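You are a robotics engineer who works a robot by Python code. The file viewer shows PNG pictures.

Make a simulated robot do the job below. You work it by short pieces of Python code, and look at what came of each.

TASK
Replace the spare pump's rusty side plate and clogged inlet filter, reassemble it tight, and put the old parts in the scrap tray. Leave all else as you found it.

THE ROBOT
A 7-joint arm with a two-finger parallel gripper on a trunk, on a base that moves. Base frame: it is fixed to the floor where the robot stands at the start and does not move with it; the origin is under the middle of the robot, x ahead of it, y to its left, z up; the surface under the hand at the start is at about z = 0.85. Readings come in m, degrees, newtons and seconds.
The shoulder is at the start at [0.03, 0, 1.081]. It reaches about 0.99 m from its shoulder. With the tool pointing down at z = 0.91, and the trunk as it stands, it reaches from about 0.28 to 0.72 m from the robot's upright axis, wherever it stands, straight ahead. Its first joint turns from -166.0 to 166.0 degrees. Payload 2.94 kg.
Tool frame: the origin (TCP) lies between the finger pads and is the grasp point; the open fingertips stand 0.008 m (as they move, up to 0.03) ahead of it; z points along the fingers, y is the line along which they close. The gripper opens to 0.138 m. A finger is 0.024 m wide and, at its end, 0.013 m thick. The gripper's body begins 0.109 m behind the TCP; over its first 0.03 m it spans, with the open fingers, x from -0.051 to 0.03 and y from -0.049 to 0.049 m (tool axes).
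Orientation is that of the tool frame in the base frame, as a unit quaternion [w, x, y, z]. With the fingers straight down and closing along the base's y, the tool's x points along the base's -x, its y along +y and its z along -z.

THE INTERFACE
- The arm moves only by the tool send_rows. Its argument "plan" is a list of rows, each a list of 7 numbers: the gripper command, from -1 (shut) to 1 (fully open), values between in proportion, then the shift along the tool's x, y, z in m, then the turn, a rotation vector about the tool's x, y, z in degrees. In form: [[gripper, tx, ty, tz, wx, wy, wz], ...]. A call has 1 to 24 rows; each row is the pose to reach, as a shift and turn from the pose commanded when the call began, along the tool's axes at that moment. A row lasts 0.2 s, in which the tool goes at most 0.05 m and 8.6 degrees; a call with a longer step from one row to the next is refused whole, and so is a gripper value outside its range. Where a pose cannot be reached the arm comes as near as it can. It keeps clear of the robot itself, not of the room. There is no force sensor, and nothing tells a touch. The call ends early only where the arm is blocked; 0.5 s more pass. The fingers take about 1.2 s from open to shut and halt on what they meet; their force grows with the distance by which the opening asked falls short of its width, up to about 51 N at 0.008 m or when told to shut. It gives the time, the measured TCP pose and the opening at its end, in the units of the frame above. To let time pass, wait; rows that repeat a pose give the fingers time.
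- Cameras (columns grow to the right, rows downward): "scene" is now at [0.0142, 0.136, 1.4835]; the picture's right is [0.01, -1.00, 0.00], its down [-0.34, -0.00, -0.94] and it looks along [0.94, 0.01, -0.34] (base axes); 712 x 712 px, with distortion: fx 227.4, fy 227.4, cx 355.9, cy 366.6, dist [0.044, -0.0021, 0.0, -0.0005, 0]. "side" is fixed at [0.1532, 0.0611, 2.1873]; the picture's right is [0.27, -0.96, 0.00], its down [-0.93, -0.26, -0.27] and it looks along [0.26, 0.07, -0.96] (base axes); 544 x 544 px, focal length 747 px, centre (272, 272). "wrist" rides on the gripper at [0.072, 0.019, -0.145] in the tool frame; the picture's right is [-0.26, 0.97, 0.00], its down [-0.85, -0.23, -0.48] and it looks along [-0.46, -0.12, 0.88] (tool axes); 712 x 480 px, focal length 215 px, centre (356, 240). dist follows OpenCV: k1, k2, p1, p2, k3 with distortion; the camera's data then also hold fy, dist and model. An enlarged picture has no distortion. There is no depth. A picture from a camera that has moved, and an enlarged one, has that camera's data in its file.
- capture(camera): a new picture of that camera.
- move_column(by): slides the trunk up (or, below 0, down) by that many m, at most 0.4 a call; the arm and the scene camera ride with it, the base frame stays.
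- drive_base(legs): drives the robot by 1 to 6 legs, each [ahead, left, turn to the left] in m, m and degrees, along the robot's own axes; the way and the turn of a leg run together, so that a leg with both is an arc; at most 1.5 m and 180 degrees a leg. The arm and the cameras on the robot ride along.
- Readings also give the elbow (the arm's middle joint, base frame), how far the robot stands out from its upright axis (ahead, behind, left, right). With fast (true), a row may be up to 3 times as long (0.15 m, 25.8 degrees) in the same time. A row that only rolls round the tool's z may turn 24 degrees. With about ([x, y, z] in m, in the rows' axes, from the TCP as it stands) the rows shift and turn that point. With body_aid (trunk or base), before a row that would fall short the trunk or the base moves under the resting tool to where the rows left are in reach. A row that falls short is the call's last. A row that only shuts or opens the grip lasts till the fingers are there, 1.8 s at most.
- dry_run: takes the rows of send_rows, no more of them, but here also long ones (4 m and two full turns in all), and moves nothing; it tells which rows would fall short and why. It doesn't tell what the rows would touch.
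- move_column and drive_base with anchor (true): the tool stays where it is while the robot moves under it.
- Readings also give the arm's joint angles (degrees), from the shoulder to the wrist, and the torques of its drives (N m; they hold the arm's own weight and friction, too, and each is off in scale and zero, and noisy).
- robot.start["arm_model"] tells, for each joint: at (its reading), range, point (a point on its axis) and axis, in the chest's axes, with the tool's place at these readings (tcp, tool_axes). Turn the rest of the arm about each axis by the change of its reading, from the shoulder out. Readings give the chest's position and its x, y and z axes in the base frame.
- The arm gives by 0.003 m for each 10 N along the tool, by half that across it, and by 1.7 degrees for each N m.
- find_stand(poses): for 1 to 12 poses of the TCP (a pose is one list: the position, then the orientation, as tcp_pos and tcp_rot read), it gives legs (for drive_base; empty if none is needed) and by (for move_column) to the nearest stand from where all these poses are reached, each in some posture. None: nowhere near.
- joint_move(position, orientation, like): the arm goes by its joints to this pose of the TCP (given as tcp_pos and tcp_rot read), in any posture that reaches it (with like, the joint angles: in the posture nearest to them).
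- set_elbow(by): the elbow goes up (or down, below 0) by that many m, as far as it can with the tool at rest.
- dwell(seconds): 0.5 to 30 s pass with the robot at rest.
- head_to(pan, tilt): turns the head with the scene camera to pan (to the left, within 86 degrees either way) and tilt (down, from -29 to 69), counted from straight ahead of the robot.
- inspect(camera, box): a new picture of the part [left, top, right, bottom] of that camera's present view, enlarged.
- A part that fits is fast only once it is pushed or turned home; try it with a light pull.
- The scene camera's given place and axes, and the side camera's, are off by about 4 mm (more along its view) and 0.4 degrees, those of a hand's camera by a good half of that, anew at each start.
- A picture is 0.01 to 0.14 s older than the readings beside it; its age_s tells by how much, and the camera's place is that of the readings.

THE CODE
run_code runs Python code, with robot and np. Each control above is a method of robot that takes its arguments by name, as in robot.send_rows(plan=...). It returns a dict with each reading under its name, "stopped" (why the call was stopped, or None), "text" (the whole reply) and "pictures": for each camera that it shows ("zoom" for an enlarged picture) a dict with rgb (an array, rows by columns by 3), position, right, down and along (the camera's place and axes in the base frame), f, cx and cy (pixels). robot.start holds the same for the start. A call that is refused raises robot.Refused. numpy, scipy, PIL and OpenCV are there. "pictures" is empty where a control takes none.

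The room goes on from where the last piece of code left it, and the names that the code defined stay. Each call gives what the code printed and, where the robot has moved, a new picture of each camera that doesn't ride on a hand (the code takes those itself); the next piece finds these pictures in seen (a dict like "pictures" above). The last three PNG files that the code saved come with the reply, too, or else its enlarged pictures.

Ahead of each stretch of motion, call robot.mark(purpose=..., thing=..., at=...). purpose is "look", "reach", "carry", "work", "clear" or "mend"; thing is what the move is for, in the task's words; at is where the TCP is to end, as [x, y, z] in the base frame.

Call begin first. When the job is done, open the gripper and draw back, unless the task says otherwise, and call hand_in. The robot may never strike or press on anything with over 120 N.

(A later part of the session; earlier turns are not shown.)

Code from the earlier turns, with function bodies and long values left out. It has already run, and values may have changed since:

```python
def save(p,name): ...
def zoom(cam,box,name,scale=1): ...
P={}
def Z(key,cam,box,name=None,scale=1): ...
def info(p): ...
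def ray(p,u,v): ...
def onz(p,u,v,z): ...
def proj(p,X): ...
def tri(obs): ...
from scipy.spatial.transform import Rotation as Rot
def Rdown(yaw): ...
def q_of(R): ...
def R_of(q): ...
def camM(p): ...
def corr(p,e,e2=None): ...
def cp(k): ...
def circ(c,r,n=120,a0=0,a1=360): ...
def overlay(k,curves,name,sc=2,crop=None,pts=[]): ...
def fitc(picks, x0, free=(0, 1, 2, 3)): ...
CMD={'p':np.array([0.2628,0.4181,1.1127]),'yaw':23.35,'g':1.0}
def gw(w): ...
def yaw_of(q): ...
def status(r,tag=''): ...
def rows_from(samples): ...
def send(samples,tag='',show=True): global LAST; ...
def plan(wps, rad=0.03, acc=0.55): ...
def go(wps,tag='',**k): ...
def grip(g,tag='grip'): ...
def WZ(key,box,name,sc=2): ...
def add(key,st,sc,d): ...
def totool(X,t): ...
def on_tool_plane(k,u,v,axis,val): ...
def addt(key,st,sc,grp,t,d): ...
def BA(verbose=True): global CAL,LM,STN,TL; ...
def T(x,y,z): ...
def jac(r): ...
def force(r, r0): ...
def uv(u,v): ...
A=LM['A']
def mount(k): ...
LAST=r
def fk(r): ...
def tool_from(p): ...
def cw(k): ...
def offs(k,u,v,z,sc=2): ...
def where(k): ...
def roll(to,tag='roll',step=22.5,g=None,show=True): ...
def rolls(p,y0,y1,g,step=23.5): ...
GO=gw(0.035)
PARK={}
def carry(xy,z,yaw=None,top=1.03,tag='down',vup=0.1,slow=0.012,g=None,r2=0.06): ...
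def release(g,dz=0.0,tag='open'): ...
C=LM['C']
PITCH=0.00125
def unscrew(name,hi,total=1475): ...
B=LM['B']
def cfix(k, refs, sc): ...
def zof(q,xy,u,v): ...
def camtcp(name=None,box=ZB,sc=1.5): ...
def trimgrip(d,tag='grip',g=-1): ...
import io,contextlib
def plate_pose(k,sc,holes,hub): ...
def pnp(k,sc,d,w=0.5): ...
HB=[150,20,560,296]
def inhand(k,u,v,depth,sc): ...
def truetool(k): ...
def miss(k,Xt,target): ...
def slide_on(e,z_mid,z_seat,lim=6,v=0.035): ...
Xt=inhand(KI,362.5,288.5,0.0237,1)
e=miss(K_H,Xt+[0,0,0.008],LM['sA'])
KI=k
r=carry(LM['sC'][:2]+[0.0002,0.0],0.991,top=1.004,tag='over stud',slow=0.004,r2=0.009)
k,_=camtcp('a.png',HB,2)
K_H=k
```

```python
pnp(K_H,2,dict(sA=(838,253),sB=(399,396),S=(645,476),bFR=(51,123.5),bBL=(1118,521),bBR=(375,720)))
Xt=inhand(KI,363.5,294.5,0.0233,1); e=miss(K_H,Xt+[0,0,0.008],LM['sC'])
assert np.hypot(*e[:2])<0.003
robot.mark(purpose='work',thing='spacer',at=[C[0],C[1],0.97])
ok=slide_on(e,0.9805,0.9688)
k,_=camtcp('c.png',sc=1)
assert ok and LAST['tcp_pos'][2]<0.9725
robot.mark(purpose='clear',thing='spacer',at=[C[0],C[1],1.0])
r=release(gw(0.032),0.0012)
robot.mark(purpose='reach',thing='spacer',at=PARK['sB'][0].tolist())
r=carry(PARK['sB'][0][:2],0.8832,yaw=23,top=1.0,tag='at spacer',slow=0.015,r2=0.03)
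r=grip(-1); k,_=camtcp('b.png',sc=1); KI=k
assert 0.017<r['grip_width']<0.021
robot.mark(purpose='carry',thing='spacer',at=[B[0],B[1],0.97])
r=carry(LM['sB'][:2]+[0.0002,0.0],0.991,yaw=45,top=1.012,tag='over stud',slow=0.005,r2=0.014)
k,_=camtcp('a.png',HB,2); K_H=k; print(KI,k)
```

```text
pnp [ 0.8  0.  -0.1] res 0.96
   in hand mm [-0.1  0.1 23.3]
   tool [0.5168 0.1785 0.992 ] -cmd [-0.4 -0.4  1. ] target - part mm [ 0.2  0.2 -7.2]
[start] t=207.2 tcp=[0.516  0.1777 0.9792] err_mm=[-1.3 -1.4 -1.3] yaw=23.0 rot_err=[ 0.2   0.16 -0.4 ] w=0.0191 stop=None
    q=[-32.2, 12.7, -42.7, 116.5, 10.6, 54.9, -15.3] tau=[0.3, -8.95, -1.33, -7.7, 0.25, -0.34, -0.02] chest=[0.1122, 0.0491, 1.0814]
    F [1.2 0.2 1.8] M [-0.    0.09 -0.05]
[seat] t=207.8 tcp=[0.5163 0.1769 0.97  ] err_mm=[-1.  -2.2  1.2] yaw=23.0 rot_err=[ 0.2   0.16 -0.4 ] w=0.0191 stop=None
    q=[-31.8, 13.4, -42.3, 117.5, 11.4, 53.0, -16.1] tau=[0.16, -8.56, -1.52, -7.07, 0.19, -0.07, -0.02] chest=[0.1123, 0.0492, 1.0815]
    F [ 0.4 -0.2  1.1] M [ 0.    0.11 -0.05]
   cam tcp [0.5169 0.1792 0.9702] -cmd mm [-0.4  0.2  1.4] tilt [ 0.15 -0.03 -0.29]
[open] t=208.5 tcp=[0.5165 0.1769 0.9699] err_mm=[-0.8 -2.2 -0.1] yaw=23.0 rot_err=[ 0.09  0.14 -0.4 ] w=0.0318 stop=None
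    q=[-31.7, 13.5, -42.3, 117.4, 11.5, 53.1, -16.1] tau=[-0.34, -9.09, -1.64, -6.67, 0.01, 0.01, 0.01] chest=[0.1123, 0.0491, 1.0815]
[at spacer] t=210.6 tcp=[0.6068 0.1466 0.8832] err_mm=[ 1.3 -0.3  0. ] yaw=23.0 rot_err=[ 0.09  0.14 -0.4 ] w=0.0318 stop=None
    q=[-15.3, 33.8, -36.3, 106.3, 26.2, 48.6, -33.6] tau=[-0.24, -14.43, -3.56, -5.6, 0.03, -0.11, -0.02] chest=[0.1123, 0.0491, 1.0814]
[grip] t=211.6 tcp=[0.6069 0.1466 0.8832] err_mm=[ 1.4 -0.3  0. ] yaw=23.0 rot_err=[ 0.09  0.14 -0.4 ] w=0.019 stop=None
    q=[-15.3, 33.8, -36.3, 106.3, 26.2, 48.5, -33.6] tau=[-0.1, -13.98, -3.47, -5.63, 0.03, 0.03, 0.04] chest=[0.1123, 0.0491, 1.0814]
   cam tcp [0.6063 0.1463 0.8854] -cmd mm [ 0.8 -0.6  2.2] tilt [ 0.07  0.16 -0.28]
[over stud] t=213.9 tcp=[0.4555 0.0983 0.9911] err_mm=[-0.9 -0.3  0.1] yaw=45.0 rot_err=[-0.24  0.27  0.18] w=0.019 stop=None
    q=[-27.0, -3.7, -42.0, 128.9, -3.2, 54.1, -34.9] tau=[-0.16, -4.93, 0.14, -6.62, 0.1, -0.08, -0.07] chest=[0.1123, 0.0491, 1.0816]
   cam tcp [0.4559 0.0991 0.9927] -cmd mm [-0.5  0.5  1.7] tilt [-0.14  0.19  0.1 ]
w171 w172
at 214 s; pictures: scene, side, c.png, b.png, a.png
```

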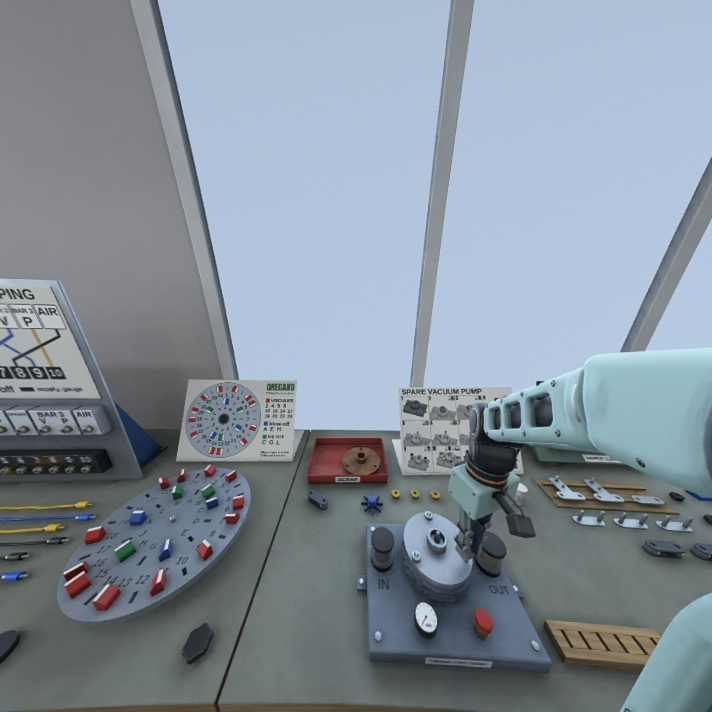

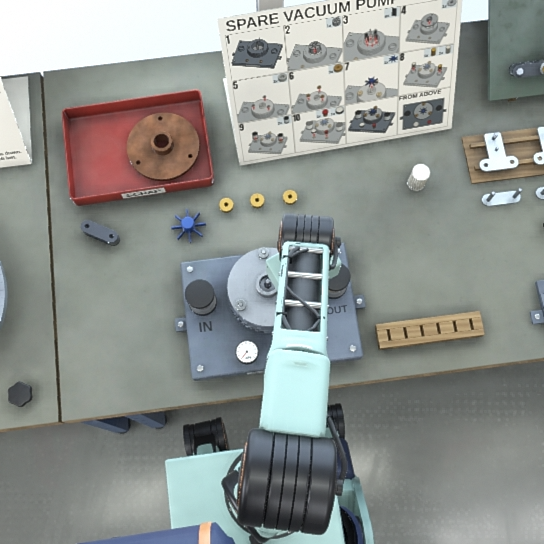

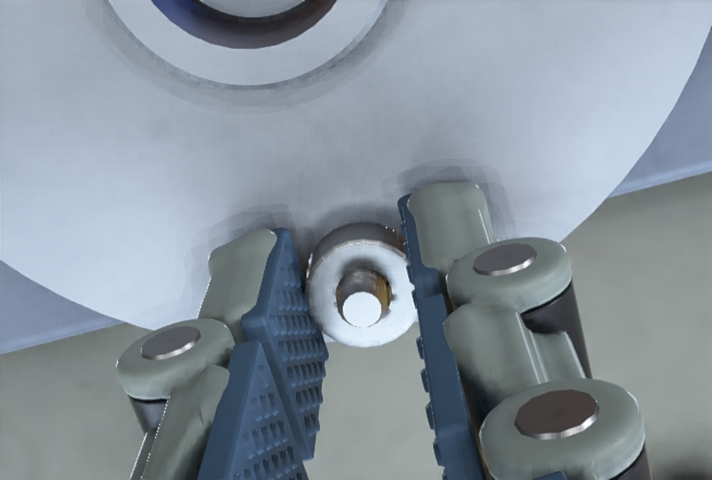

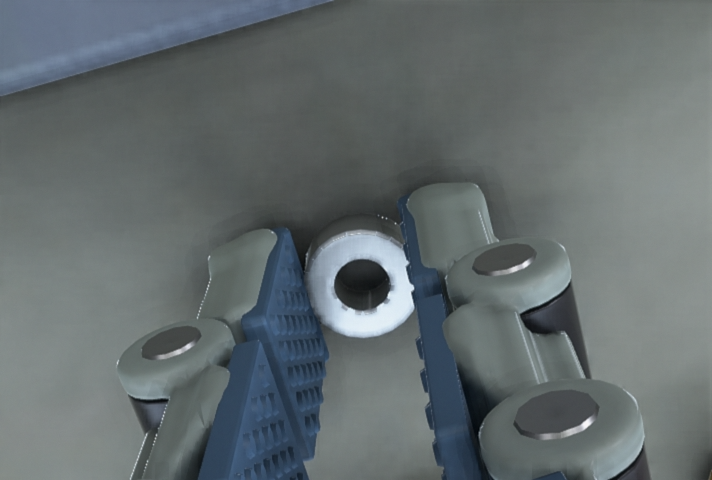

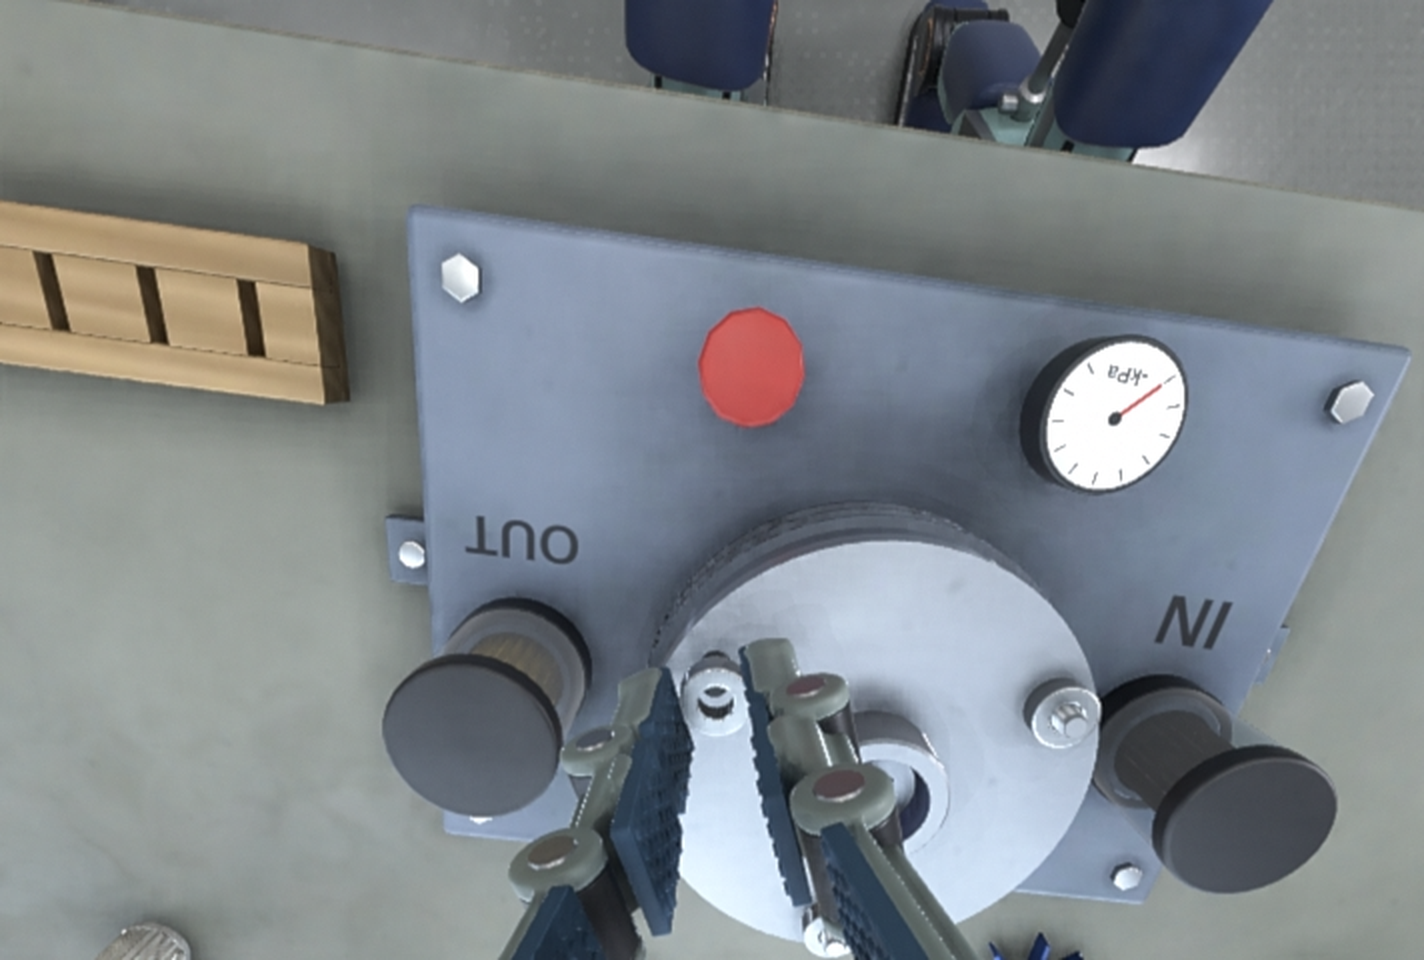

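```python
pnp(K_H,2,dict(G=(1115,418),bFL=(1352.5,402),bFR=(460,277),bBL=(1129,877),sA=(1073.5,726.5)))
Xt=inhand(KI,361.5,284.5,0.025,1); e=miss(K_H,Xt+[0,0,0.008],LM['sB'])
assert np.hypot(*e[:2])<0.003
robot.mark(purpose='work',thing='spacer',at=[B[0],B[1],0.97])
ok=slide_on(e,0.9810,0.9698)
k,_=camtcp('c.png',sc=1)
assert ok and LAST['tcp_pos'][2]<0.9735
robot.mark(purpose='clear',thing='spacer',at=[B[0],B[1],1.0])
r=release(gw(0.032),0.0012)
robot.mark(purpose='reach',thing='thumb nut',at=PARK['nB'][0].tolist())
r=carry(PARK['nB'][0][:2]+[0.0006,-0.0012],0.8845,yaw=113,top=1.005,tag='at nut',slow=0.02,r2=0.04,g=gw(0.038))
k,_=camtcp('b.png',sc=1.5); print(k)
```

```text
pnp [0.1 0.  0.8] res 0.92
   in hand mm [ 0.9  0.1 25. ]
   tool [0.4563 0.0993 0.992 ] -cmd [-0.1  0.7  1. ] target - part mm [ 0.7  0.  -5.4]
[start] t=214.8 tcp=[0.4555 0.0979 0.9804] err_mm=[-1.5 -0.8 -0.6] yaw=45.0 rot_err=[-0.19  0.17 -0.08] w=0.019 stop=None
    q=[-26.7, -2.1, -42.4, 129.8, -2.0, 52.0, -36.2] tau=[-0.27, -5.74, 0.21, -6.5, -0.08, 0.08, 0.05] chest=[0.1125, 0.0493, 1.0816]
    F [-1.6 -0.2  1.9] M [-0.2  -0.29 -0.1 ]
[seat] t=215.4 tcp=[0.4567 0.0978 0.9721] err_mm=[-0.3 -0.9  2.3] yaw=45.0 rot_err=[-0.09  0.21 -0.08] w=0.019 stop=None
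    q=[-26.4, -0.8, -42.7, 130.6, -0.7, 50.2, -37.6] tau=[0.93, -3.05, -0.93, -4.89, -0.43, -0.38, -0.02] chest=[0.1117, 0.0492, 1.0818]
    F [ 1.4 -2.9 -7.8] M [ 0.08  0.   -0.05]
   cam tcp [0.4575 0.0981 0.9728] -cmd mm [ 0.5 -0.6  3. ] tilt [-0.04  0.11 -0.01]
[open] t=216.1 tcp=[0.4564 0.098  0.969 ] err_mm=[-0.6 -0.7 -2. ] yaw=45.0 rot_err=[-0.04  0.11 -0.08] w=0.0325 stop=None
    q=[-26.4, -0.8, -42.7, 130.7, -0.7, 50.0, -37.6] tau=[-0.33, -5.21, -0.08, -6.44, -0.01, 0.06, -0.01] chest=[0.1123, 0.0491, 1.0815]
[at nut] t=219.6 tcp=[0.6617 0.1692 0.8852] err_mm=[0.3 0.2 0.7] yaw=113.0 rot_err=[ 0.1  -0.06  0.  ] w=0.0379 stop=None
    q=[-9.2, 39.6, -29.3, 93.1, 23.0, 53.3, -118.2] tau=[0.17, -15.69, -3.04, -5.93, 0.09, -0.09, -0.05] chest=[0.1123, 0.0491, 1.0819]
   cam tcp [0.661  0.1696 0.8847] -cmd mm [-0.4  0.6  0.2] tilt [ 0.07 -0.1  -0.03]
w174
at 220 s; pictures: scene, side, c.png, b.png
```

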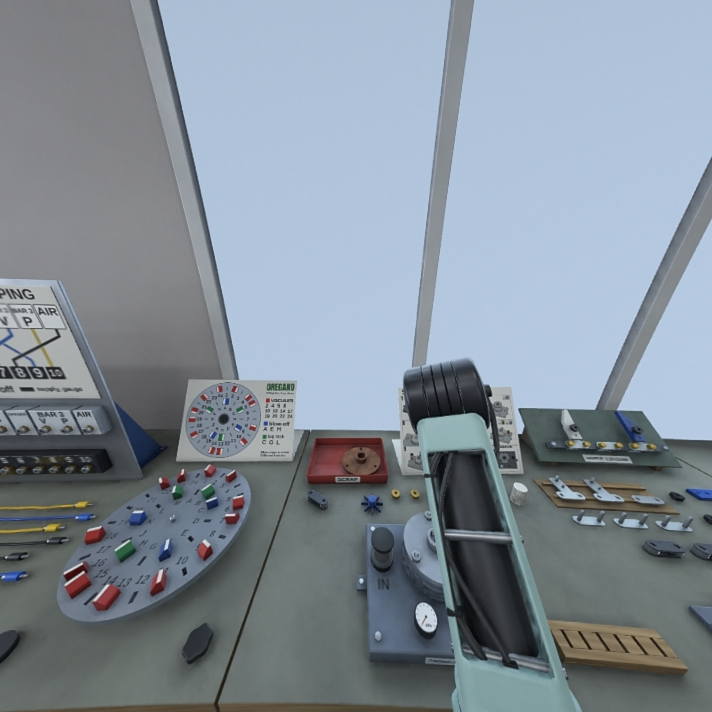

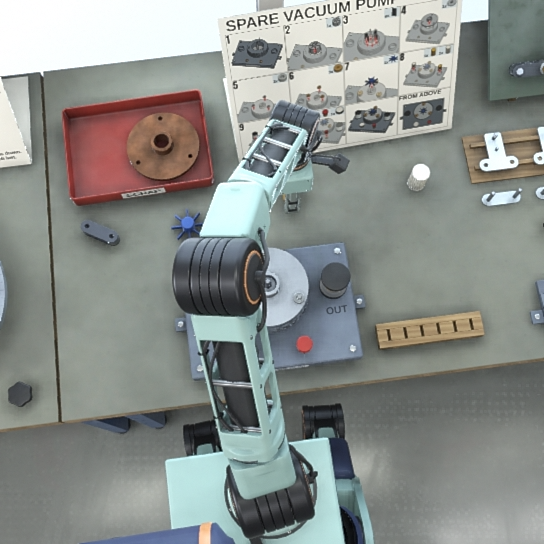

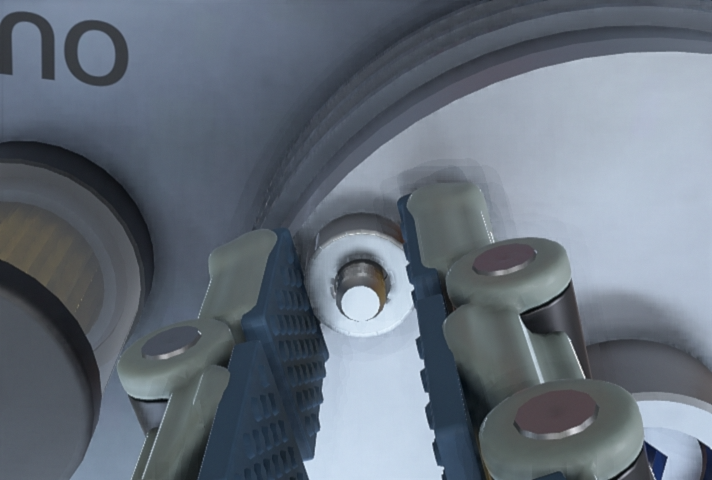

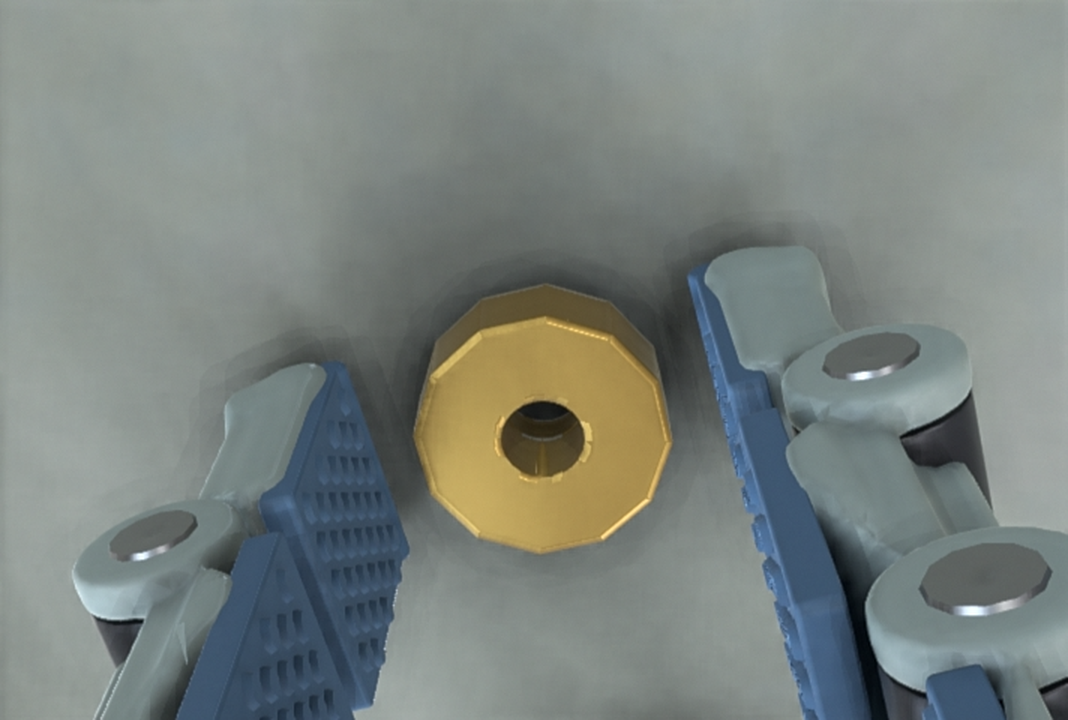

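```python
d=offs('w174',543,439,0.8662,1.5)
r=trimgrip(d*0.9); k,_=camtcp('b.png',sc=1.5); KI=k
robot.mark(purpose='carry',thing='thumb nut',at=[B[0],B[1],0.985])
r=carry(LM['sB'][:2]+[0.0002,0.0],0.9925,yaw=170,top=1.015,tag='over stud',slow=0.005,r2=0.016)
k,_=camtcp('a.png',HB,2); K_H=k; print(KI,k)
```

```text
target [0.6614 0.1672 0.8662] tool [0.661  0.1696 0.8847] world off mm [  0.4  -2.4 -18.5] tool frame [ 2.4  0.6 18.5]
[grip] t=220.4 tcp=[0.6613 0.1671 0.8837] err_mm=[-0.5  0.2 -0.8] yaw=113.0 rot_err=[0.16 0.03 0.  ] w=0.0269 stop=None
    q=[-8.9, 39.7, -29.3, 93.0, 23.0, 53.3, -118.4] tau=[-0.42, -16.34, -3.32, -6.19, 0.04, -0.08, 0.02] chest=[0.1124, 0.0491, 1.0818]
   cam tcp [0.6613 0.167  0.8846] -cmd mm [-0.5  0.1  0.1] tilt [ 0.08 -0.07  0.11]
[over stud] t=223.4 tcp=[0.4555 0.0978 0.9917] err_mm=[-0.9 -0.8 -0.8] yaw=170.0 rot_err=[0.12 0.1  0.02] w=0.0269 stop=None
    q=[-12.4, -3.5, -28.1, 129.1, -2.0, 54.1, -161.3] tau=[-0.71, -5.98, 0.46, -7.2, 0.06, -0.02, 0.04] chest=[0.1125, 0.0492, 1.081]
   cam tcp [0.4551 0.0968 0.9926] -cmd mm [-1.2 -1.8  0.1] tilt [0.03 0.03 0.15]
w175 w176
at 223 s; pictures: scene, side, b.png, a.png
```

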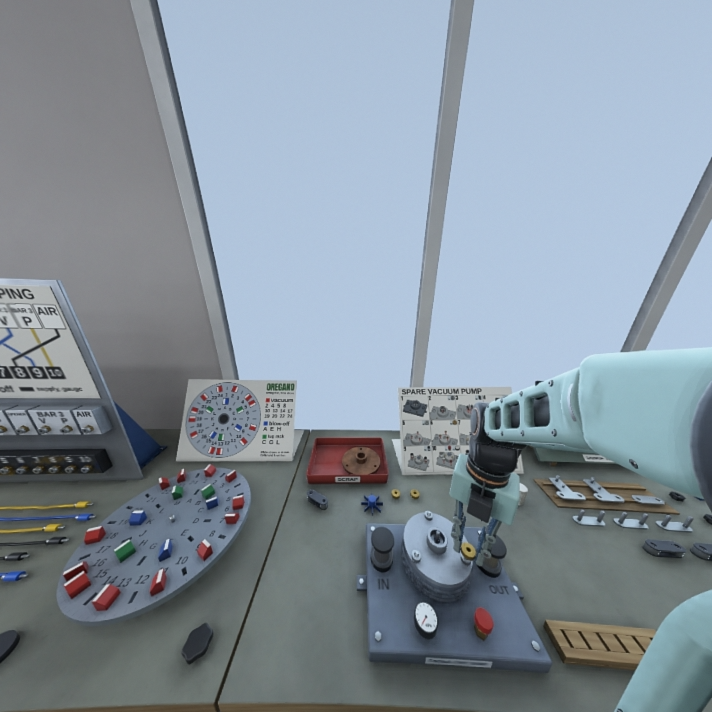

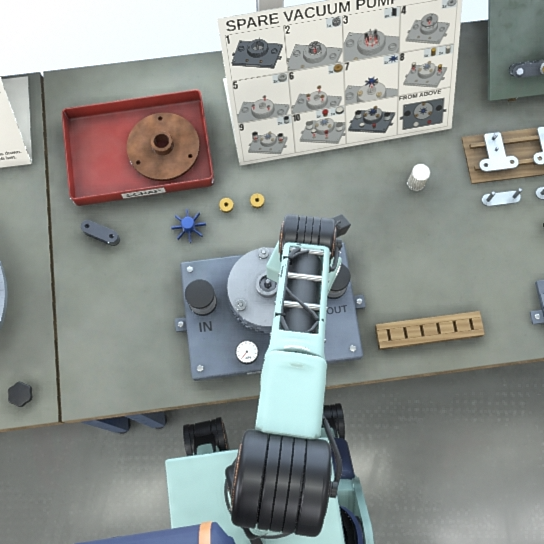

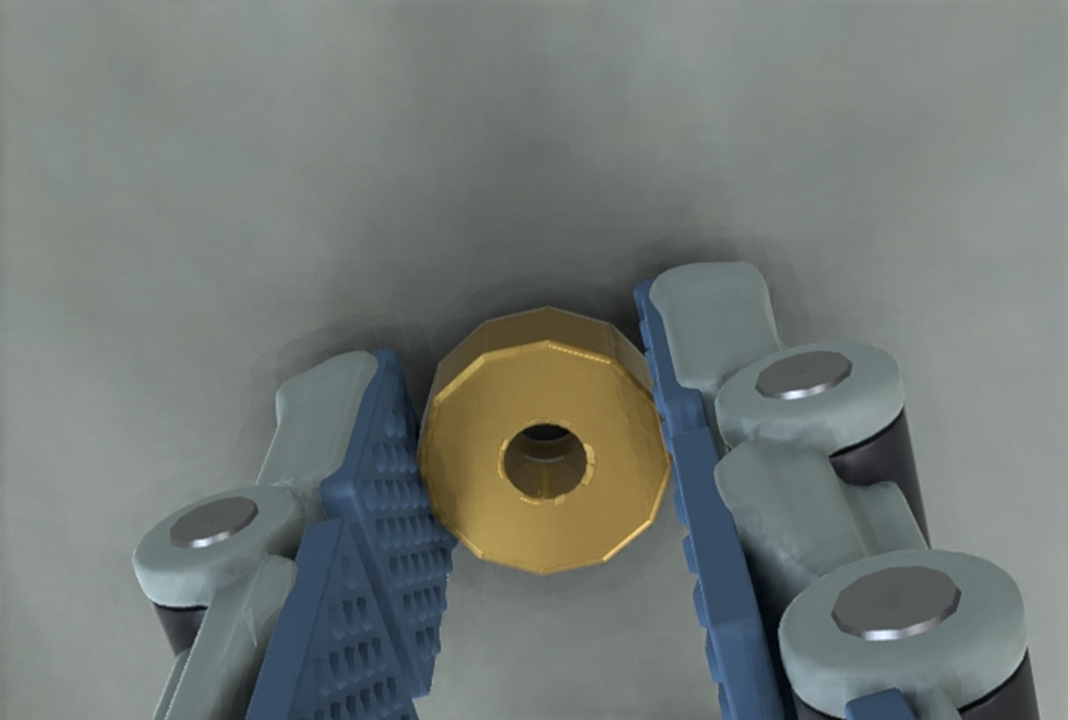

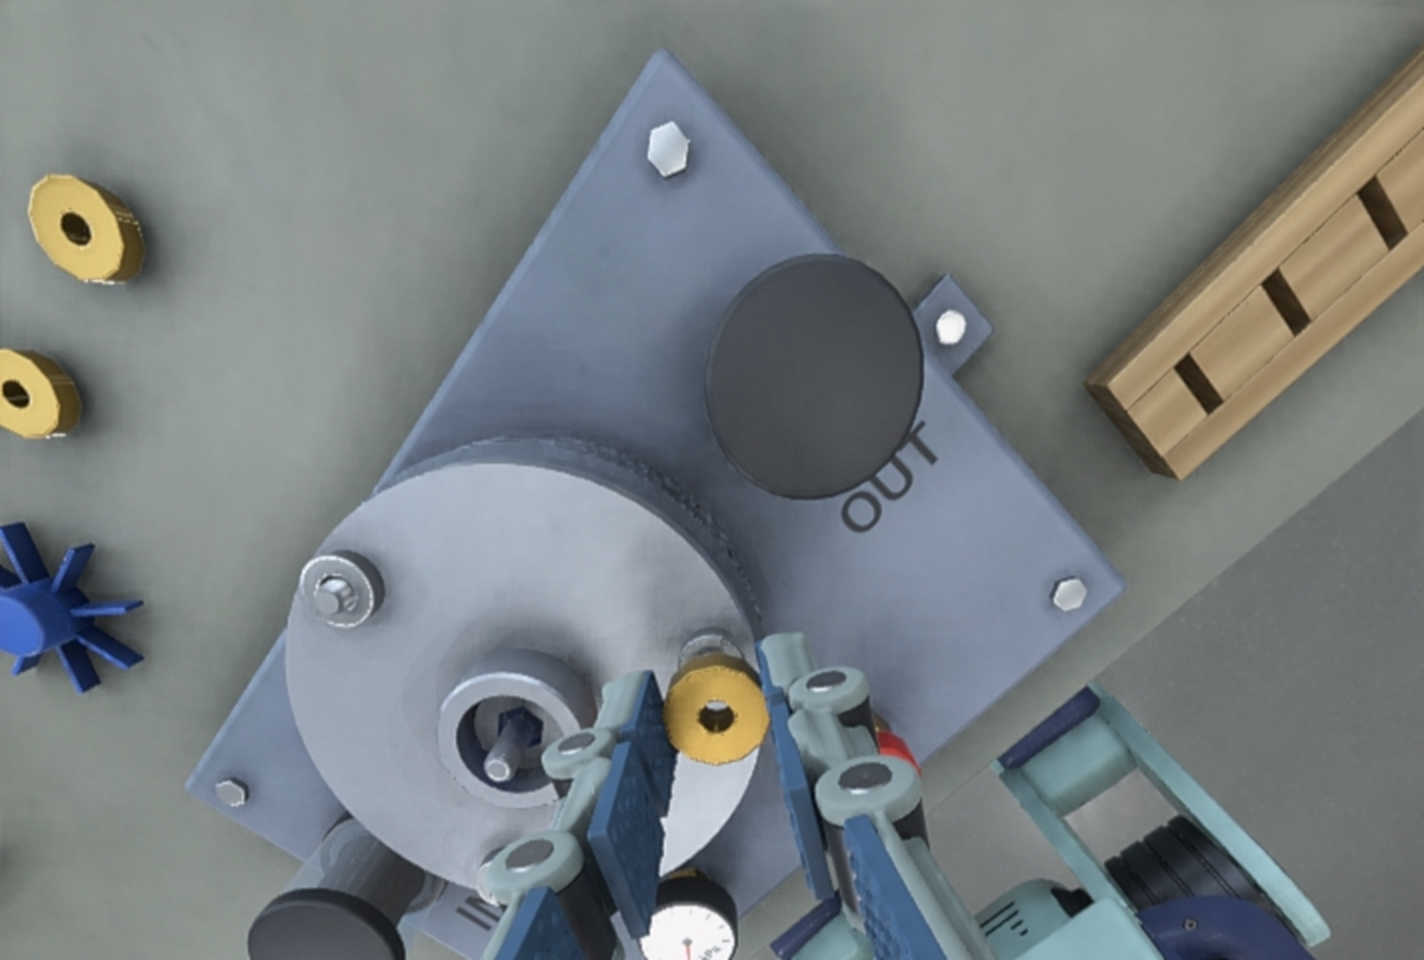

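```python
add(K_H,K_H,2,dict(bBR=(668,148),bFR=(1070,594),bBL=(230,793),sC=(329,599),S=(497,768),G=(687,942)))
with contextlib.redirect_stdout(io.StringIO()) as f_: BA()
print('\n'.join(l for l in f_.getvalue().split('\n') if not l.startswith(('  tool','b','n','t','w1 ','w2 ','w6 ','w8 '))))
Xt=inhand(KI,545.5,461,0.0185,1.5); e=miss(K_H,Xt+[0,0,0.0148],LM['sB'])
assert np.hypot(*e[:2])<0.003
robot.mark(purpose='work',thing='thumb nut',at=[B[0],B[1],0.98])
R0=LAST; tg=CMD['p'][:2]+e[:2]*0.9
r=go([dict(p=[*tg,0.9905],v=0.02,r=0.001),dict(p=[*tg,0.9828],v=0.02)],'on tip'); F=force(r,R0)
k,_=camtcp('a.png',sc=1)
Z('c31','scene',[445,530,490,575],'c.png',1)
```

```text
s6_pump [('S', [0.4, 1.5])]
cost 34.30449925067787 196 {'o43': array([0.0118, 0.0223, 0.0289])}
s [-1.1 -1.7 -2.1] [-0.16  0.01  0.12]
c [1.  3.8 2.4] [-0.12  0.04 -0.36]
w [ 1.2 -0.7 -4.1] [-0.08 -0.24 -0.03]
w176 [-0.8  0.4  0.4] [-0.01 -0.03  0.  ]
A [0.4178 0.1909 0.9609] [0.4 0.3 2.8]
B [0.457  0.0985 0.9611] [0.5 0.3 2.8]
C [0.5176 0.1785 0.961 ] [0.5 0.3 2.8]
F [0.4644 0.1562 0.9845] [0.4 0.3 2.8]
G [0.3481 0.1611 0.9164] [0.4 0.3 2.8]
S [0.4645 0.1562 0.9707] [0.4 0.3 2.8]
sA [0.418  0.1911 0.9525] [0.4 0.3 2.8]
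sB [0.457  0.0983 0.9525] [0.5 0.4 2.8]
sC [0.5179 0.1786 0.9524] [0.5 0.3 2.8]

   in hand mm [-0.4 -0.  18.5]
   tool [0.455  0.0978 0.9924] -cmd [-1.4 -0.8 -0.1] target - part mm [ 2.3  0.3 -6.6]
[on tip] t=224.1 tcp=[0.457  0.0975 0.9843] err_mm=[-1.5 -1.4  1.5] yaw=170.0 rot_err=[ 0.11 -0.01  0.02] w=0.0269 stop=None
    q=[-12.3, -2.2, -28.4, 129.3, -1.2, 52.6, -162.1] tau=[-0.24, -4.19, 0.28, -4.98, 0.41, -0.26, 0.01] chest=[0.112, 0.049, 1.0812]
    F [ 0.4 -0.1 -8.1] M [ 0.44 -0.06  0.01]
   cam tcp [0.4564 0.0975 0.9853] -cmd mm [-2.1 -1.4  2.5] tilt [ 0.02 -0.02  0.06]
at 224 s; pictures: scene, side, a.png, c.png
```

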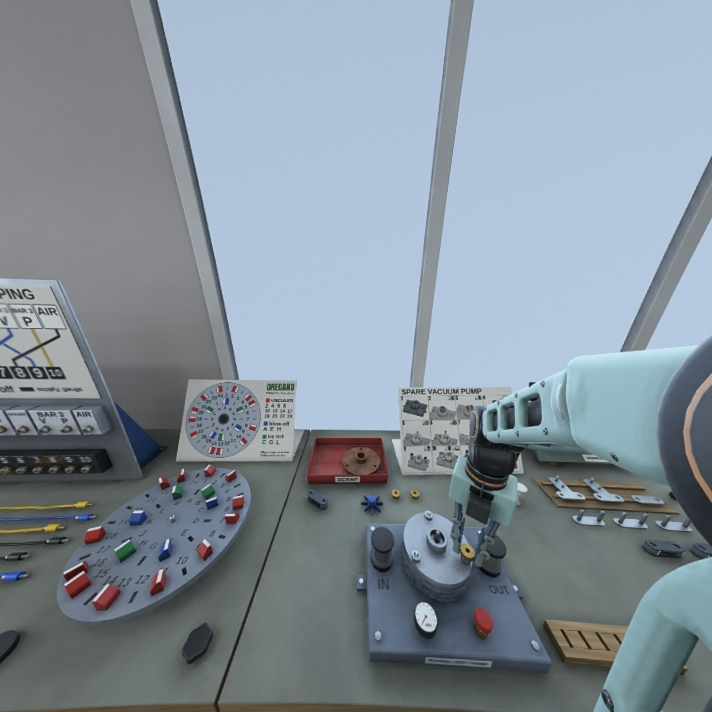

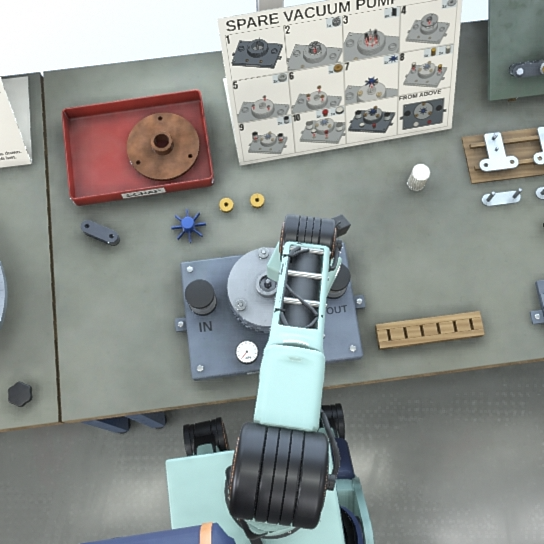

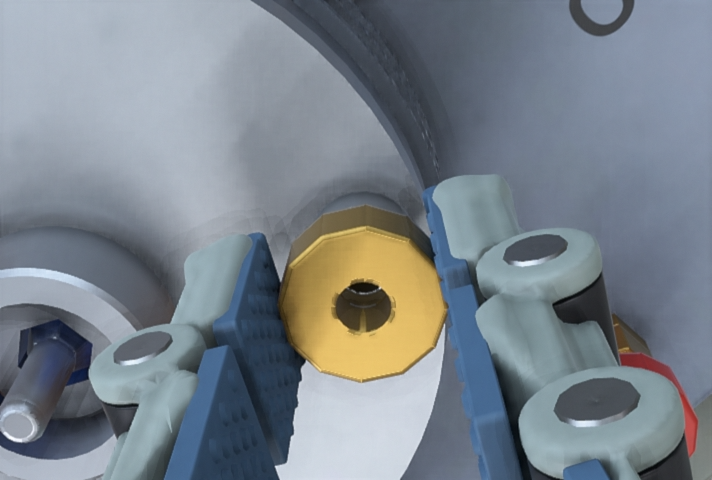

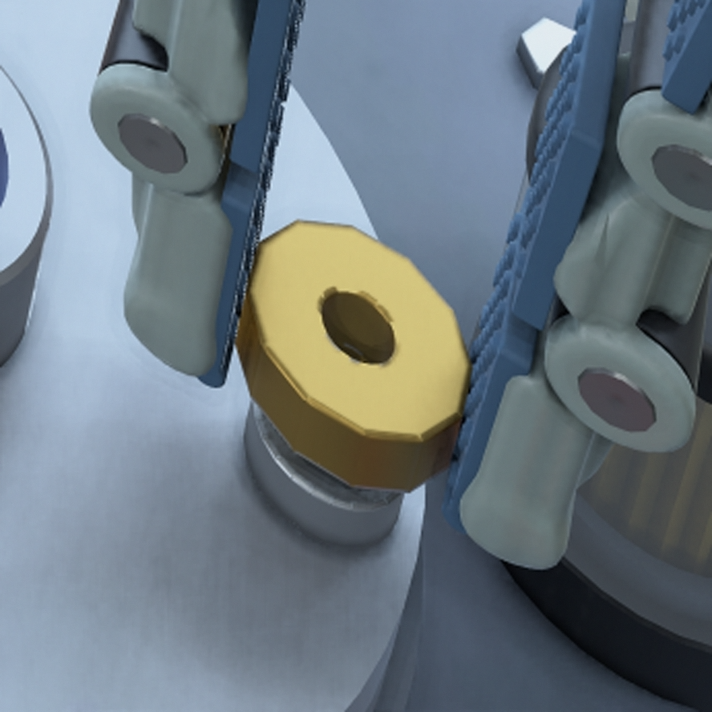

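```python
def start_thread(xy,z_press,lo,R0):
    p=np.array([*xy,z_press]); y0=CMD['yaw']
    r=send([(p,y0-7,-1)]+rolls(p,y0-7,lo,-1),'start thread'); force(r,R0); k,t1=camtcp(); z1=r['tcp_pos'][2]
    r=send([(p+[0,0,0.002],lo,-1),(p+[0,0,0.004],lo,-1)],'light pull'); F=force(r,R0); k,t2=camtcp('a.png',sc=1)
    print('   moved by pull mm',round((r['tcp_pos'][2]-z1)*1e3,1),round((t2-t1)[2]*1e3,1)); return y0-lo,F
XY={'B':np.array([0.4576,0.0988])}
done,F=start_thread(XY['B'],0.9822,-157,R0)
Z('c32','scene',[445,530,490,575],'c.png',1)
```

```text
[start thread] t=227.6 tcp=[0.4585 0.098  0.9835] err_mm=[ 0.9 -0.8  1.3] yaw=-157.0 rot_err=[ 0.2   0.16 -0.16] w=0.0269 stop=None
    q=[-0.5, -1.8, -16.8, 129.3, -0.5, 52.5, 164.4] tau=[-0.49, -5.33, 0.24, -5.32, 0.21, -0.23, 0.06] chest=[0.1121, 0.0489, 1.081]
    F [-0.9 -0.4 -5.2] M [ 0.27 -0.39 -0.03]
   cam tcp [0.4576 0.0966 0.9847] -cmd mm [-0.  -2.2  2.5] tilt [ 0.13  0.12 -0.23]
[light pull] t=228.2 tcp=[0.4585 0.098  0.9835] err_mm=[ 0.9 -0.8 -2.7] yaw=-157.0 rot_err=[ 0.2   0.16 -0.16] w=0.0269 stop=None
    q=[-0.5, -2.0, -16.8, 129.4, -0.5, 52.6, 164.5] tau=[-0.17, -9.69, 0.33, -8.78, 0.14, 0.21, 0.11] chest=[0.1114, 0.0496, 1.0809]
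    F [-2.7 -0.8  9.2] M [ 0.22 -0.46 -0.08]
   cam tcp [0.4576 0.0966 0.9848] -cmd mm [-0.  -2.2 -1.4] tilt [ 0.11  0.15 -0.26]
   moved by pull mm 0.0 0.0
at 228 s; pictures: scene, side, a.png, c.png
```

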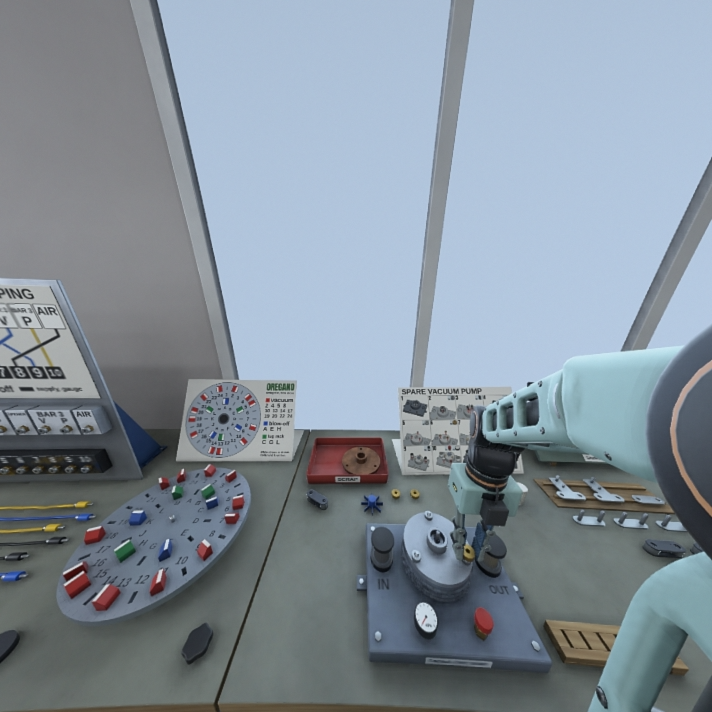

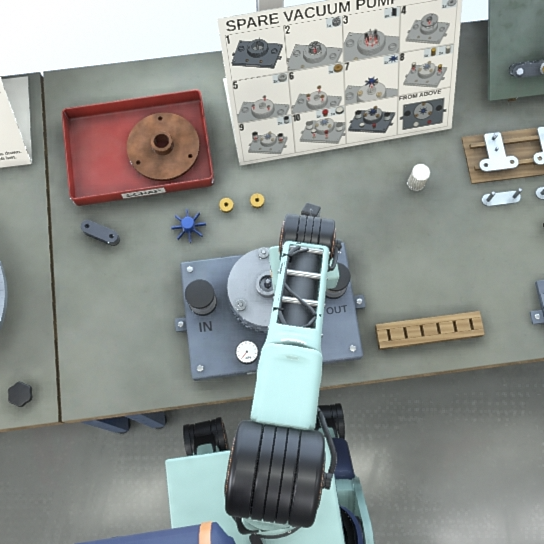

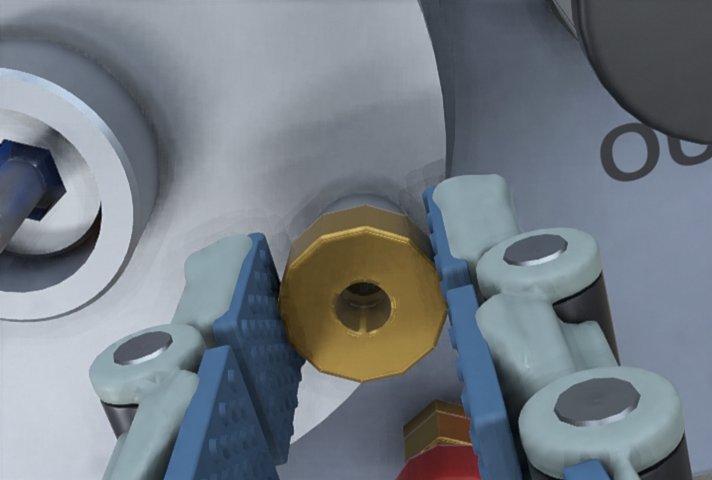

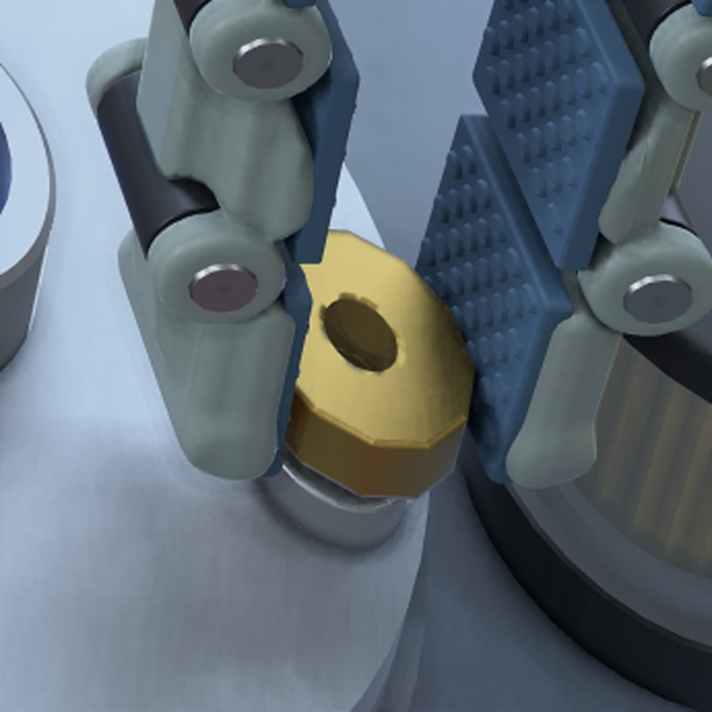

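```python
def ztop(done): return 0.9664-min(done,1440)/360*PITCH
def regrip(xy,done,hi):
    p=np.array([*xy,ztop(done)+0.0197]); y=CMD['yaw']
    r=send([(np.array([*xy,p[2]-0.0005]),y,-1),(np.array([*xy,p[2]-0.0005]),y,GO),(p,y+7,GO)]+rolls(p,y+7,hi,GO)+[(p,hi,-1)],'regrip')
    if not 0.024<r['grip_width']<0.029: raise RuntimeError('grip')
    return r
def twist(r):
    e=(R_of(r['tcp_rot'])*Rdown(CMD['yaw']).inv()).as_rotvec(degrees=True)[2]; return e,r['joint torques'][6]
def run_down(xy,done,hi,upto):
    while done<upto-1:
        R0=regrip(xy,done,hi); y1=max(hi-330,hi-(upto-done)); p=CMD['p']-[0,0,0.0002+(hi-y1)/360*PITCH*0.7]
        r=send([(p,hi-7,-1)]+rolls(p,hi-7,y1,-1),'screw'); force(r,R0); done+=hi-y1; print('   turned',done,'twist',twist(r))
        if abs(twist(r)[1])>0.3 or abs(r['grip_width']-R0['grip_width'])>0.0005: print('TIGHT?'); break
    return done
done=run_down(XY['B'],done,173,1317)
k,_=camtcp('a.png',sc=1)
Z('c33','scene',[445,530,490,575],'c.png',1)
```

```text
[regrip] t=232.9 tcp=[0.4583 0.0975 0.9851] err_mm=[ 0.7 -1.3  0.1] yaw=173.0 rot_err=[0.13 0.22 0.  ] w=0.0269 stop=None
    q=[-6.1, -2.0, -22.4, 129.3, -0.8, 52.7, -165.5] tau=[0.21, -6.48, -0.3, -6.95, -0.02, -0.03, 0.01] chest=[0.1109, 0.0496, 1.0811]
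[screw] t=236.4 tcp=[0.4577 0.0989 0.9836] err_mm=[ 0.1  0.1 -0.4] yaw=-157.0 rot_err=[ 0.25 -0.07 -0.27] w=0.0269 stop=None
    q=[4.2, -2.0, -12.2, 129.6, -0.4, 52.3, 164.3] tau=[0.34, -7.45, -0.29, -6.79, 0.11, -0.28, -0.02] chest=[0.1109, 0.0495, 1.0811]
    F [-0.7 -0.1  0.3] M [ 0.21 -0.38  0.02]
   turned 657.0 twist (np.float64(-0.2677238517519588), -0.02)
[regrip] t=241.0 tcp=[0.4566 0.0975 0.984 ] err_mm=[-1.  -1.3  0.2] yaw=173.0 rot_err=[-0.12 -0.11  0.  ] w=0.0265 stop=None
    q=[-1.9, -2.2, -18.0, 129.6, -0.9, 52.4, -165.3] tau=[-1.01, -7.18, 0.67, -6.65, 0.64, -0.07, -0.01] chest=[0.111, 0.0493, 1.0811]
[screw] t=244.6 tcp=[0.4568 0.0989 0.9824] err_mm=[-0.8  0.1 -0.4] yaw=-157.0 rot_err=[ 0.09  0.14 -0.27] w=0.0265 stop=None
    q=[6.8, -1.8, -9.7, 129.5, -0.2, 52.4, 164.1] tau=[-0.41, -6.84, 0.25, -7.92, 0.42, -0.56, 0.06] chest=[0.1112, 0.0505, 1.0811]
    F [ 3.  -0.9  0. ] M [-0.03  0.26 -0.07]
   turned 987.0 twist (np.float64(-0.2677241196872642), 0.06)
[regrip] t=249.3 tcp=[0.4567 0.0984 0.9813] err_mm=[-0.9 -0.4 -1.4] yaw=173.0 rot_err=[0.12 0.11 0.  ] w=0.0255 stop=None
    q=[0.8, -1.8, -15.4, 129.6, -0.7, 52.2, -165.6] tau=[-0.8, -6.89, 0.41, -6.97, 0.53, -0.19, 0.05] chest=[0.1114, 0.0504, 1.0811]
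[screw] t=252.8 tcp=[0.4574 0.0982 0.9806] err_mm=[-0.2 -0.6 -1.1] yaw=-157.0 rot_err=[ 0.    0.   -0.27] w=0.0255 stop=None
    q=[8.5, -1.7, -8.0, 129.7, -0.2, 51.9, 164.0] tau=[-0.25, -7.17, 0.08, -7.33, 0.19, -0.16, 0.03] chest=[0.1114, 0.0506, 1.0811]
    F [ 0.2 -1.4  1.2] M [-0.03  0.03  0.02]
   turned 1317.0 twist (np.float64(-0.26772429831133787), 0.03)
   cam tcp [0.457  0.0965 0.9812] -cmd mm [-0.6 -2.3 -0.5] tilt [ 0.04 -0.1  -0.09]
at 253 s; pictures: scene, side, a.png, c.png
```

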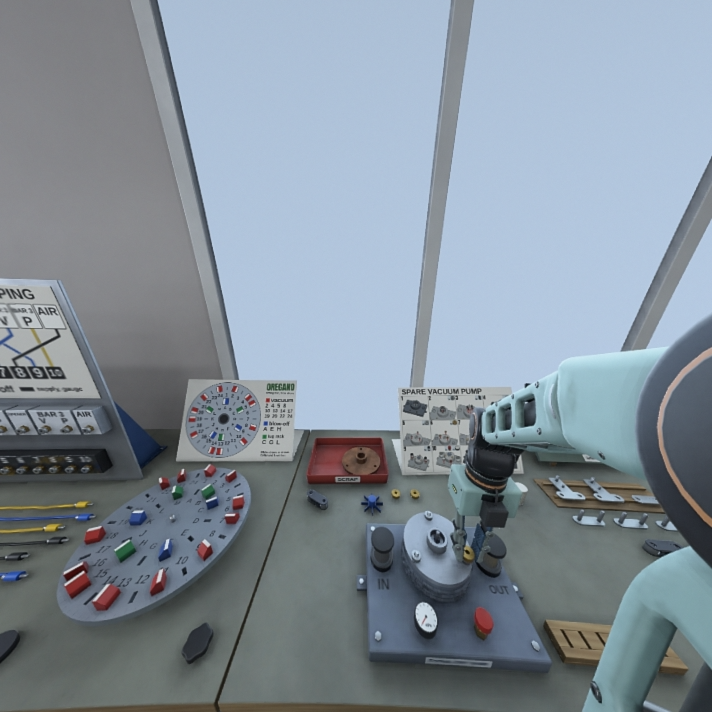

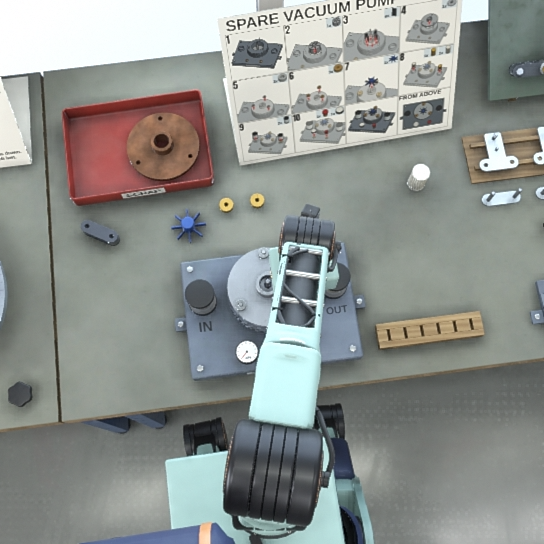

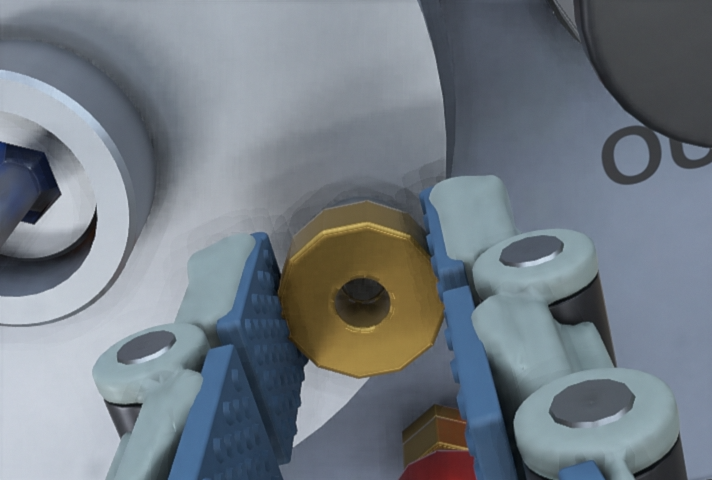

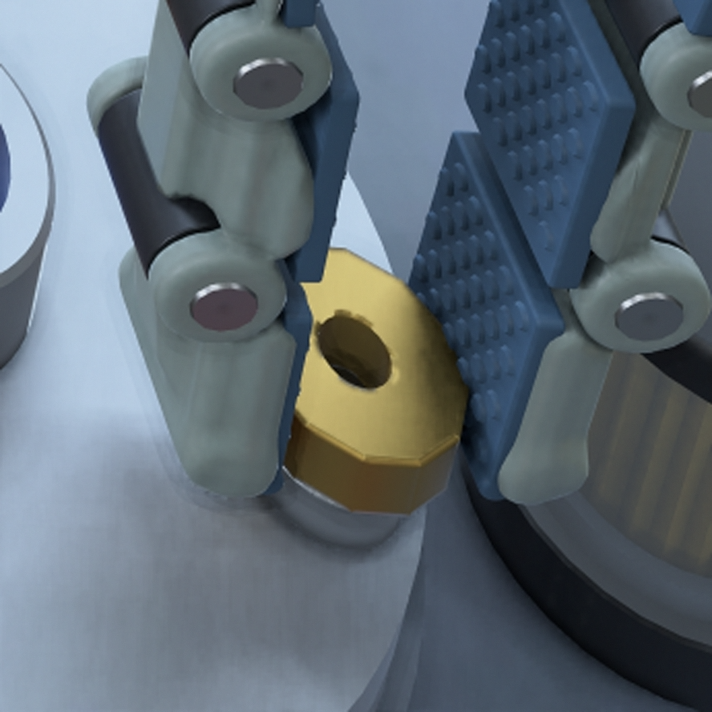

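```python
R0=regrip(XY['B'],done,173); p=CMD['p']-[0,0,0.0004]
r=send([(p,166,-1)]+rolls(p,166,93,-1),'screw',False); done+=80; print(done,twist(r),r['grip_width'])
while abs(twist(r)[1])<0.2 and done<1640:
    r=send([(p,CMD['yaw']-12,-1)],'screw',False); done+=12; print(done,CMD['yaw'],twist(r),r['grip_width'])
status(r); force(r,R0)
k,_=camtcp('a.png',sc=1)
```

```text
[regrip] t=257.4 tcp=[0.4574 0.0974 0.9805] err_mm=[-0.2 -1.4 -1. ] yaw=173.0 rot_err=[0.01 0.23 0.  ] w=0.0265 stop=None
    q=[2.3, -1.7, -14.1, 129.6, -0.4, 52.2, -165.9] tau=[-0.39, -6.94, 0.25, -6.88, 0.35, -0.11, 0.01] chest=[0.1114, 0.0505, 1.0811]
1397.0 (np.float64(0.16202128962800588), 0.08) 0.0265
1409.0 81.0 (np.float64(-0.17046898508560282), -0.03) 0.0259
1421.0 69.0 (np.float64(-0.030183827141592966), 0.0) 0.0259
1433.0 57.0 (np.float64(-0.12674185372832153), 0.06) 0.0259
1445.0 45.0 (np.float64(0.028225128363765315), 0.12) 0.0259
1457.0 33.0 (np.float64(0.354587626926055), 0.32) 0.0254
[] t=261.4 tcp=[0.4569 0.0978 0.9811] err_mm=[-0.7 -1.  -0. ] yaw=33.0 rot_err=[-0.14  0.08  0.35] w=0.0254 stop=None
    q=[5.4, -1.8, -10.8, 129.8, -0.6, 51.9, -25.9] tau=[0.11, -7.16, 0.21, -6.95, 0.3, -0.1, 0.32] chest=[0.1115, 0.0507, 1.0811]
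    F [-0.2 -0.1  0.6] M [-0.22 -0.08 -0.3 ]
   cam tcp [0.4574 0.0985 0.9816] -cmd mm [-0.2 -0.3  0.5] tilt [-0.16  0.07  0.38]
at 261 s; pictures: scene, side, a.png
```

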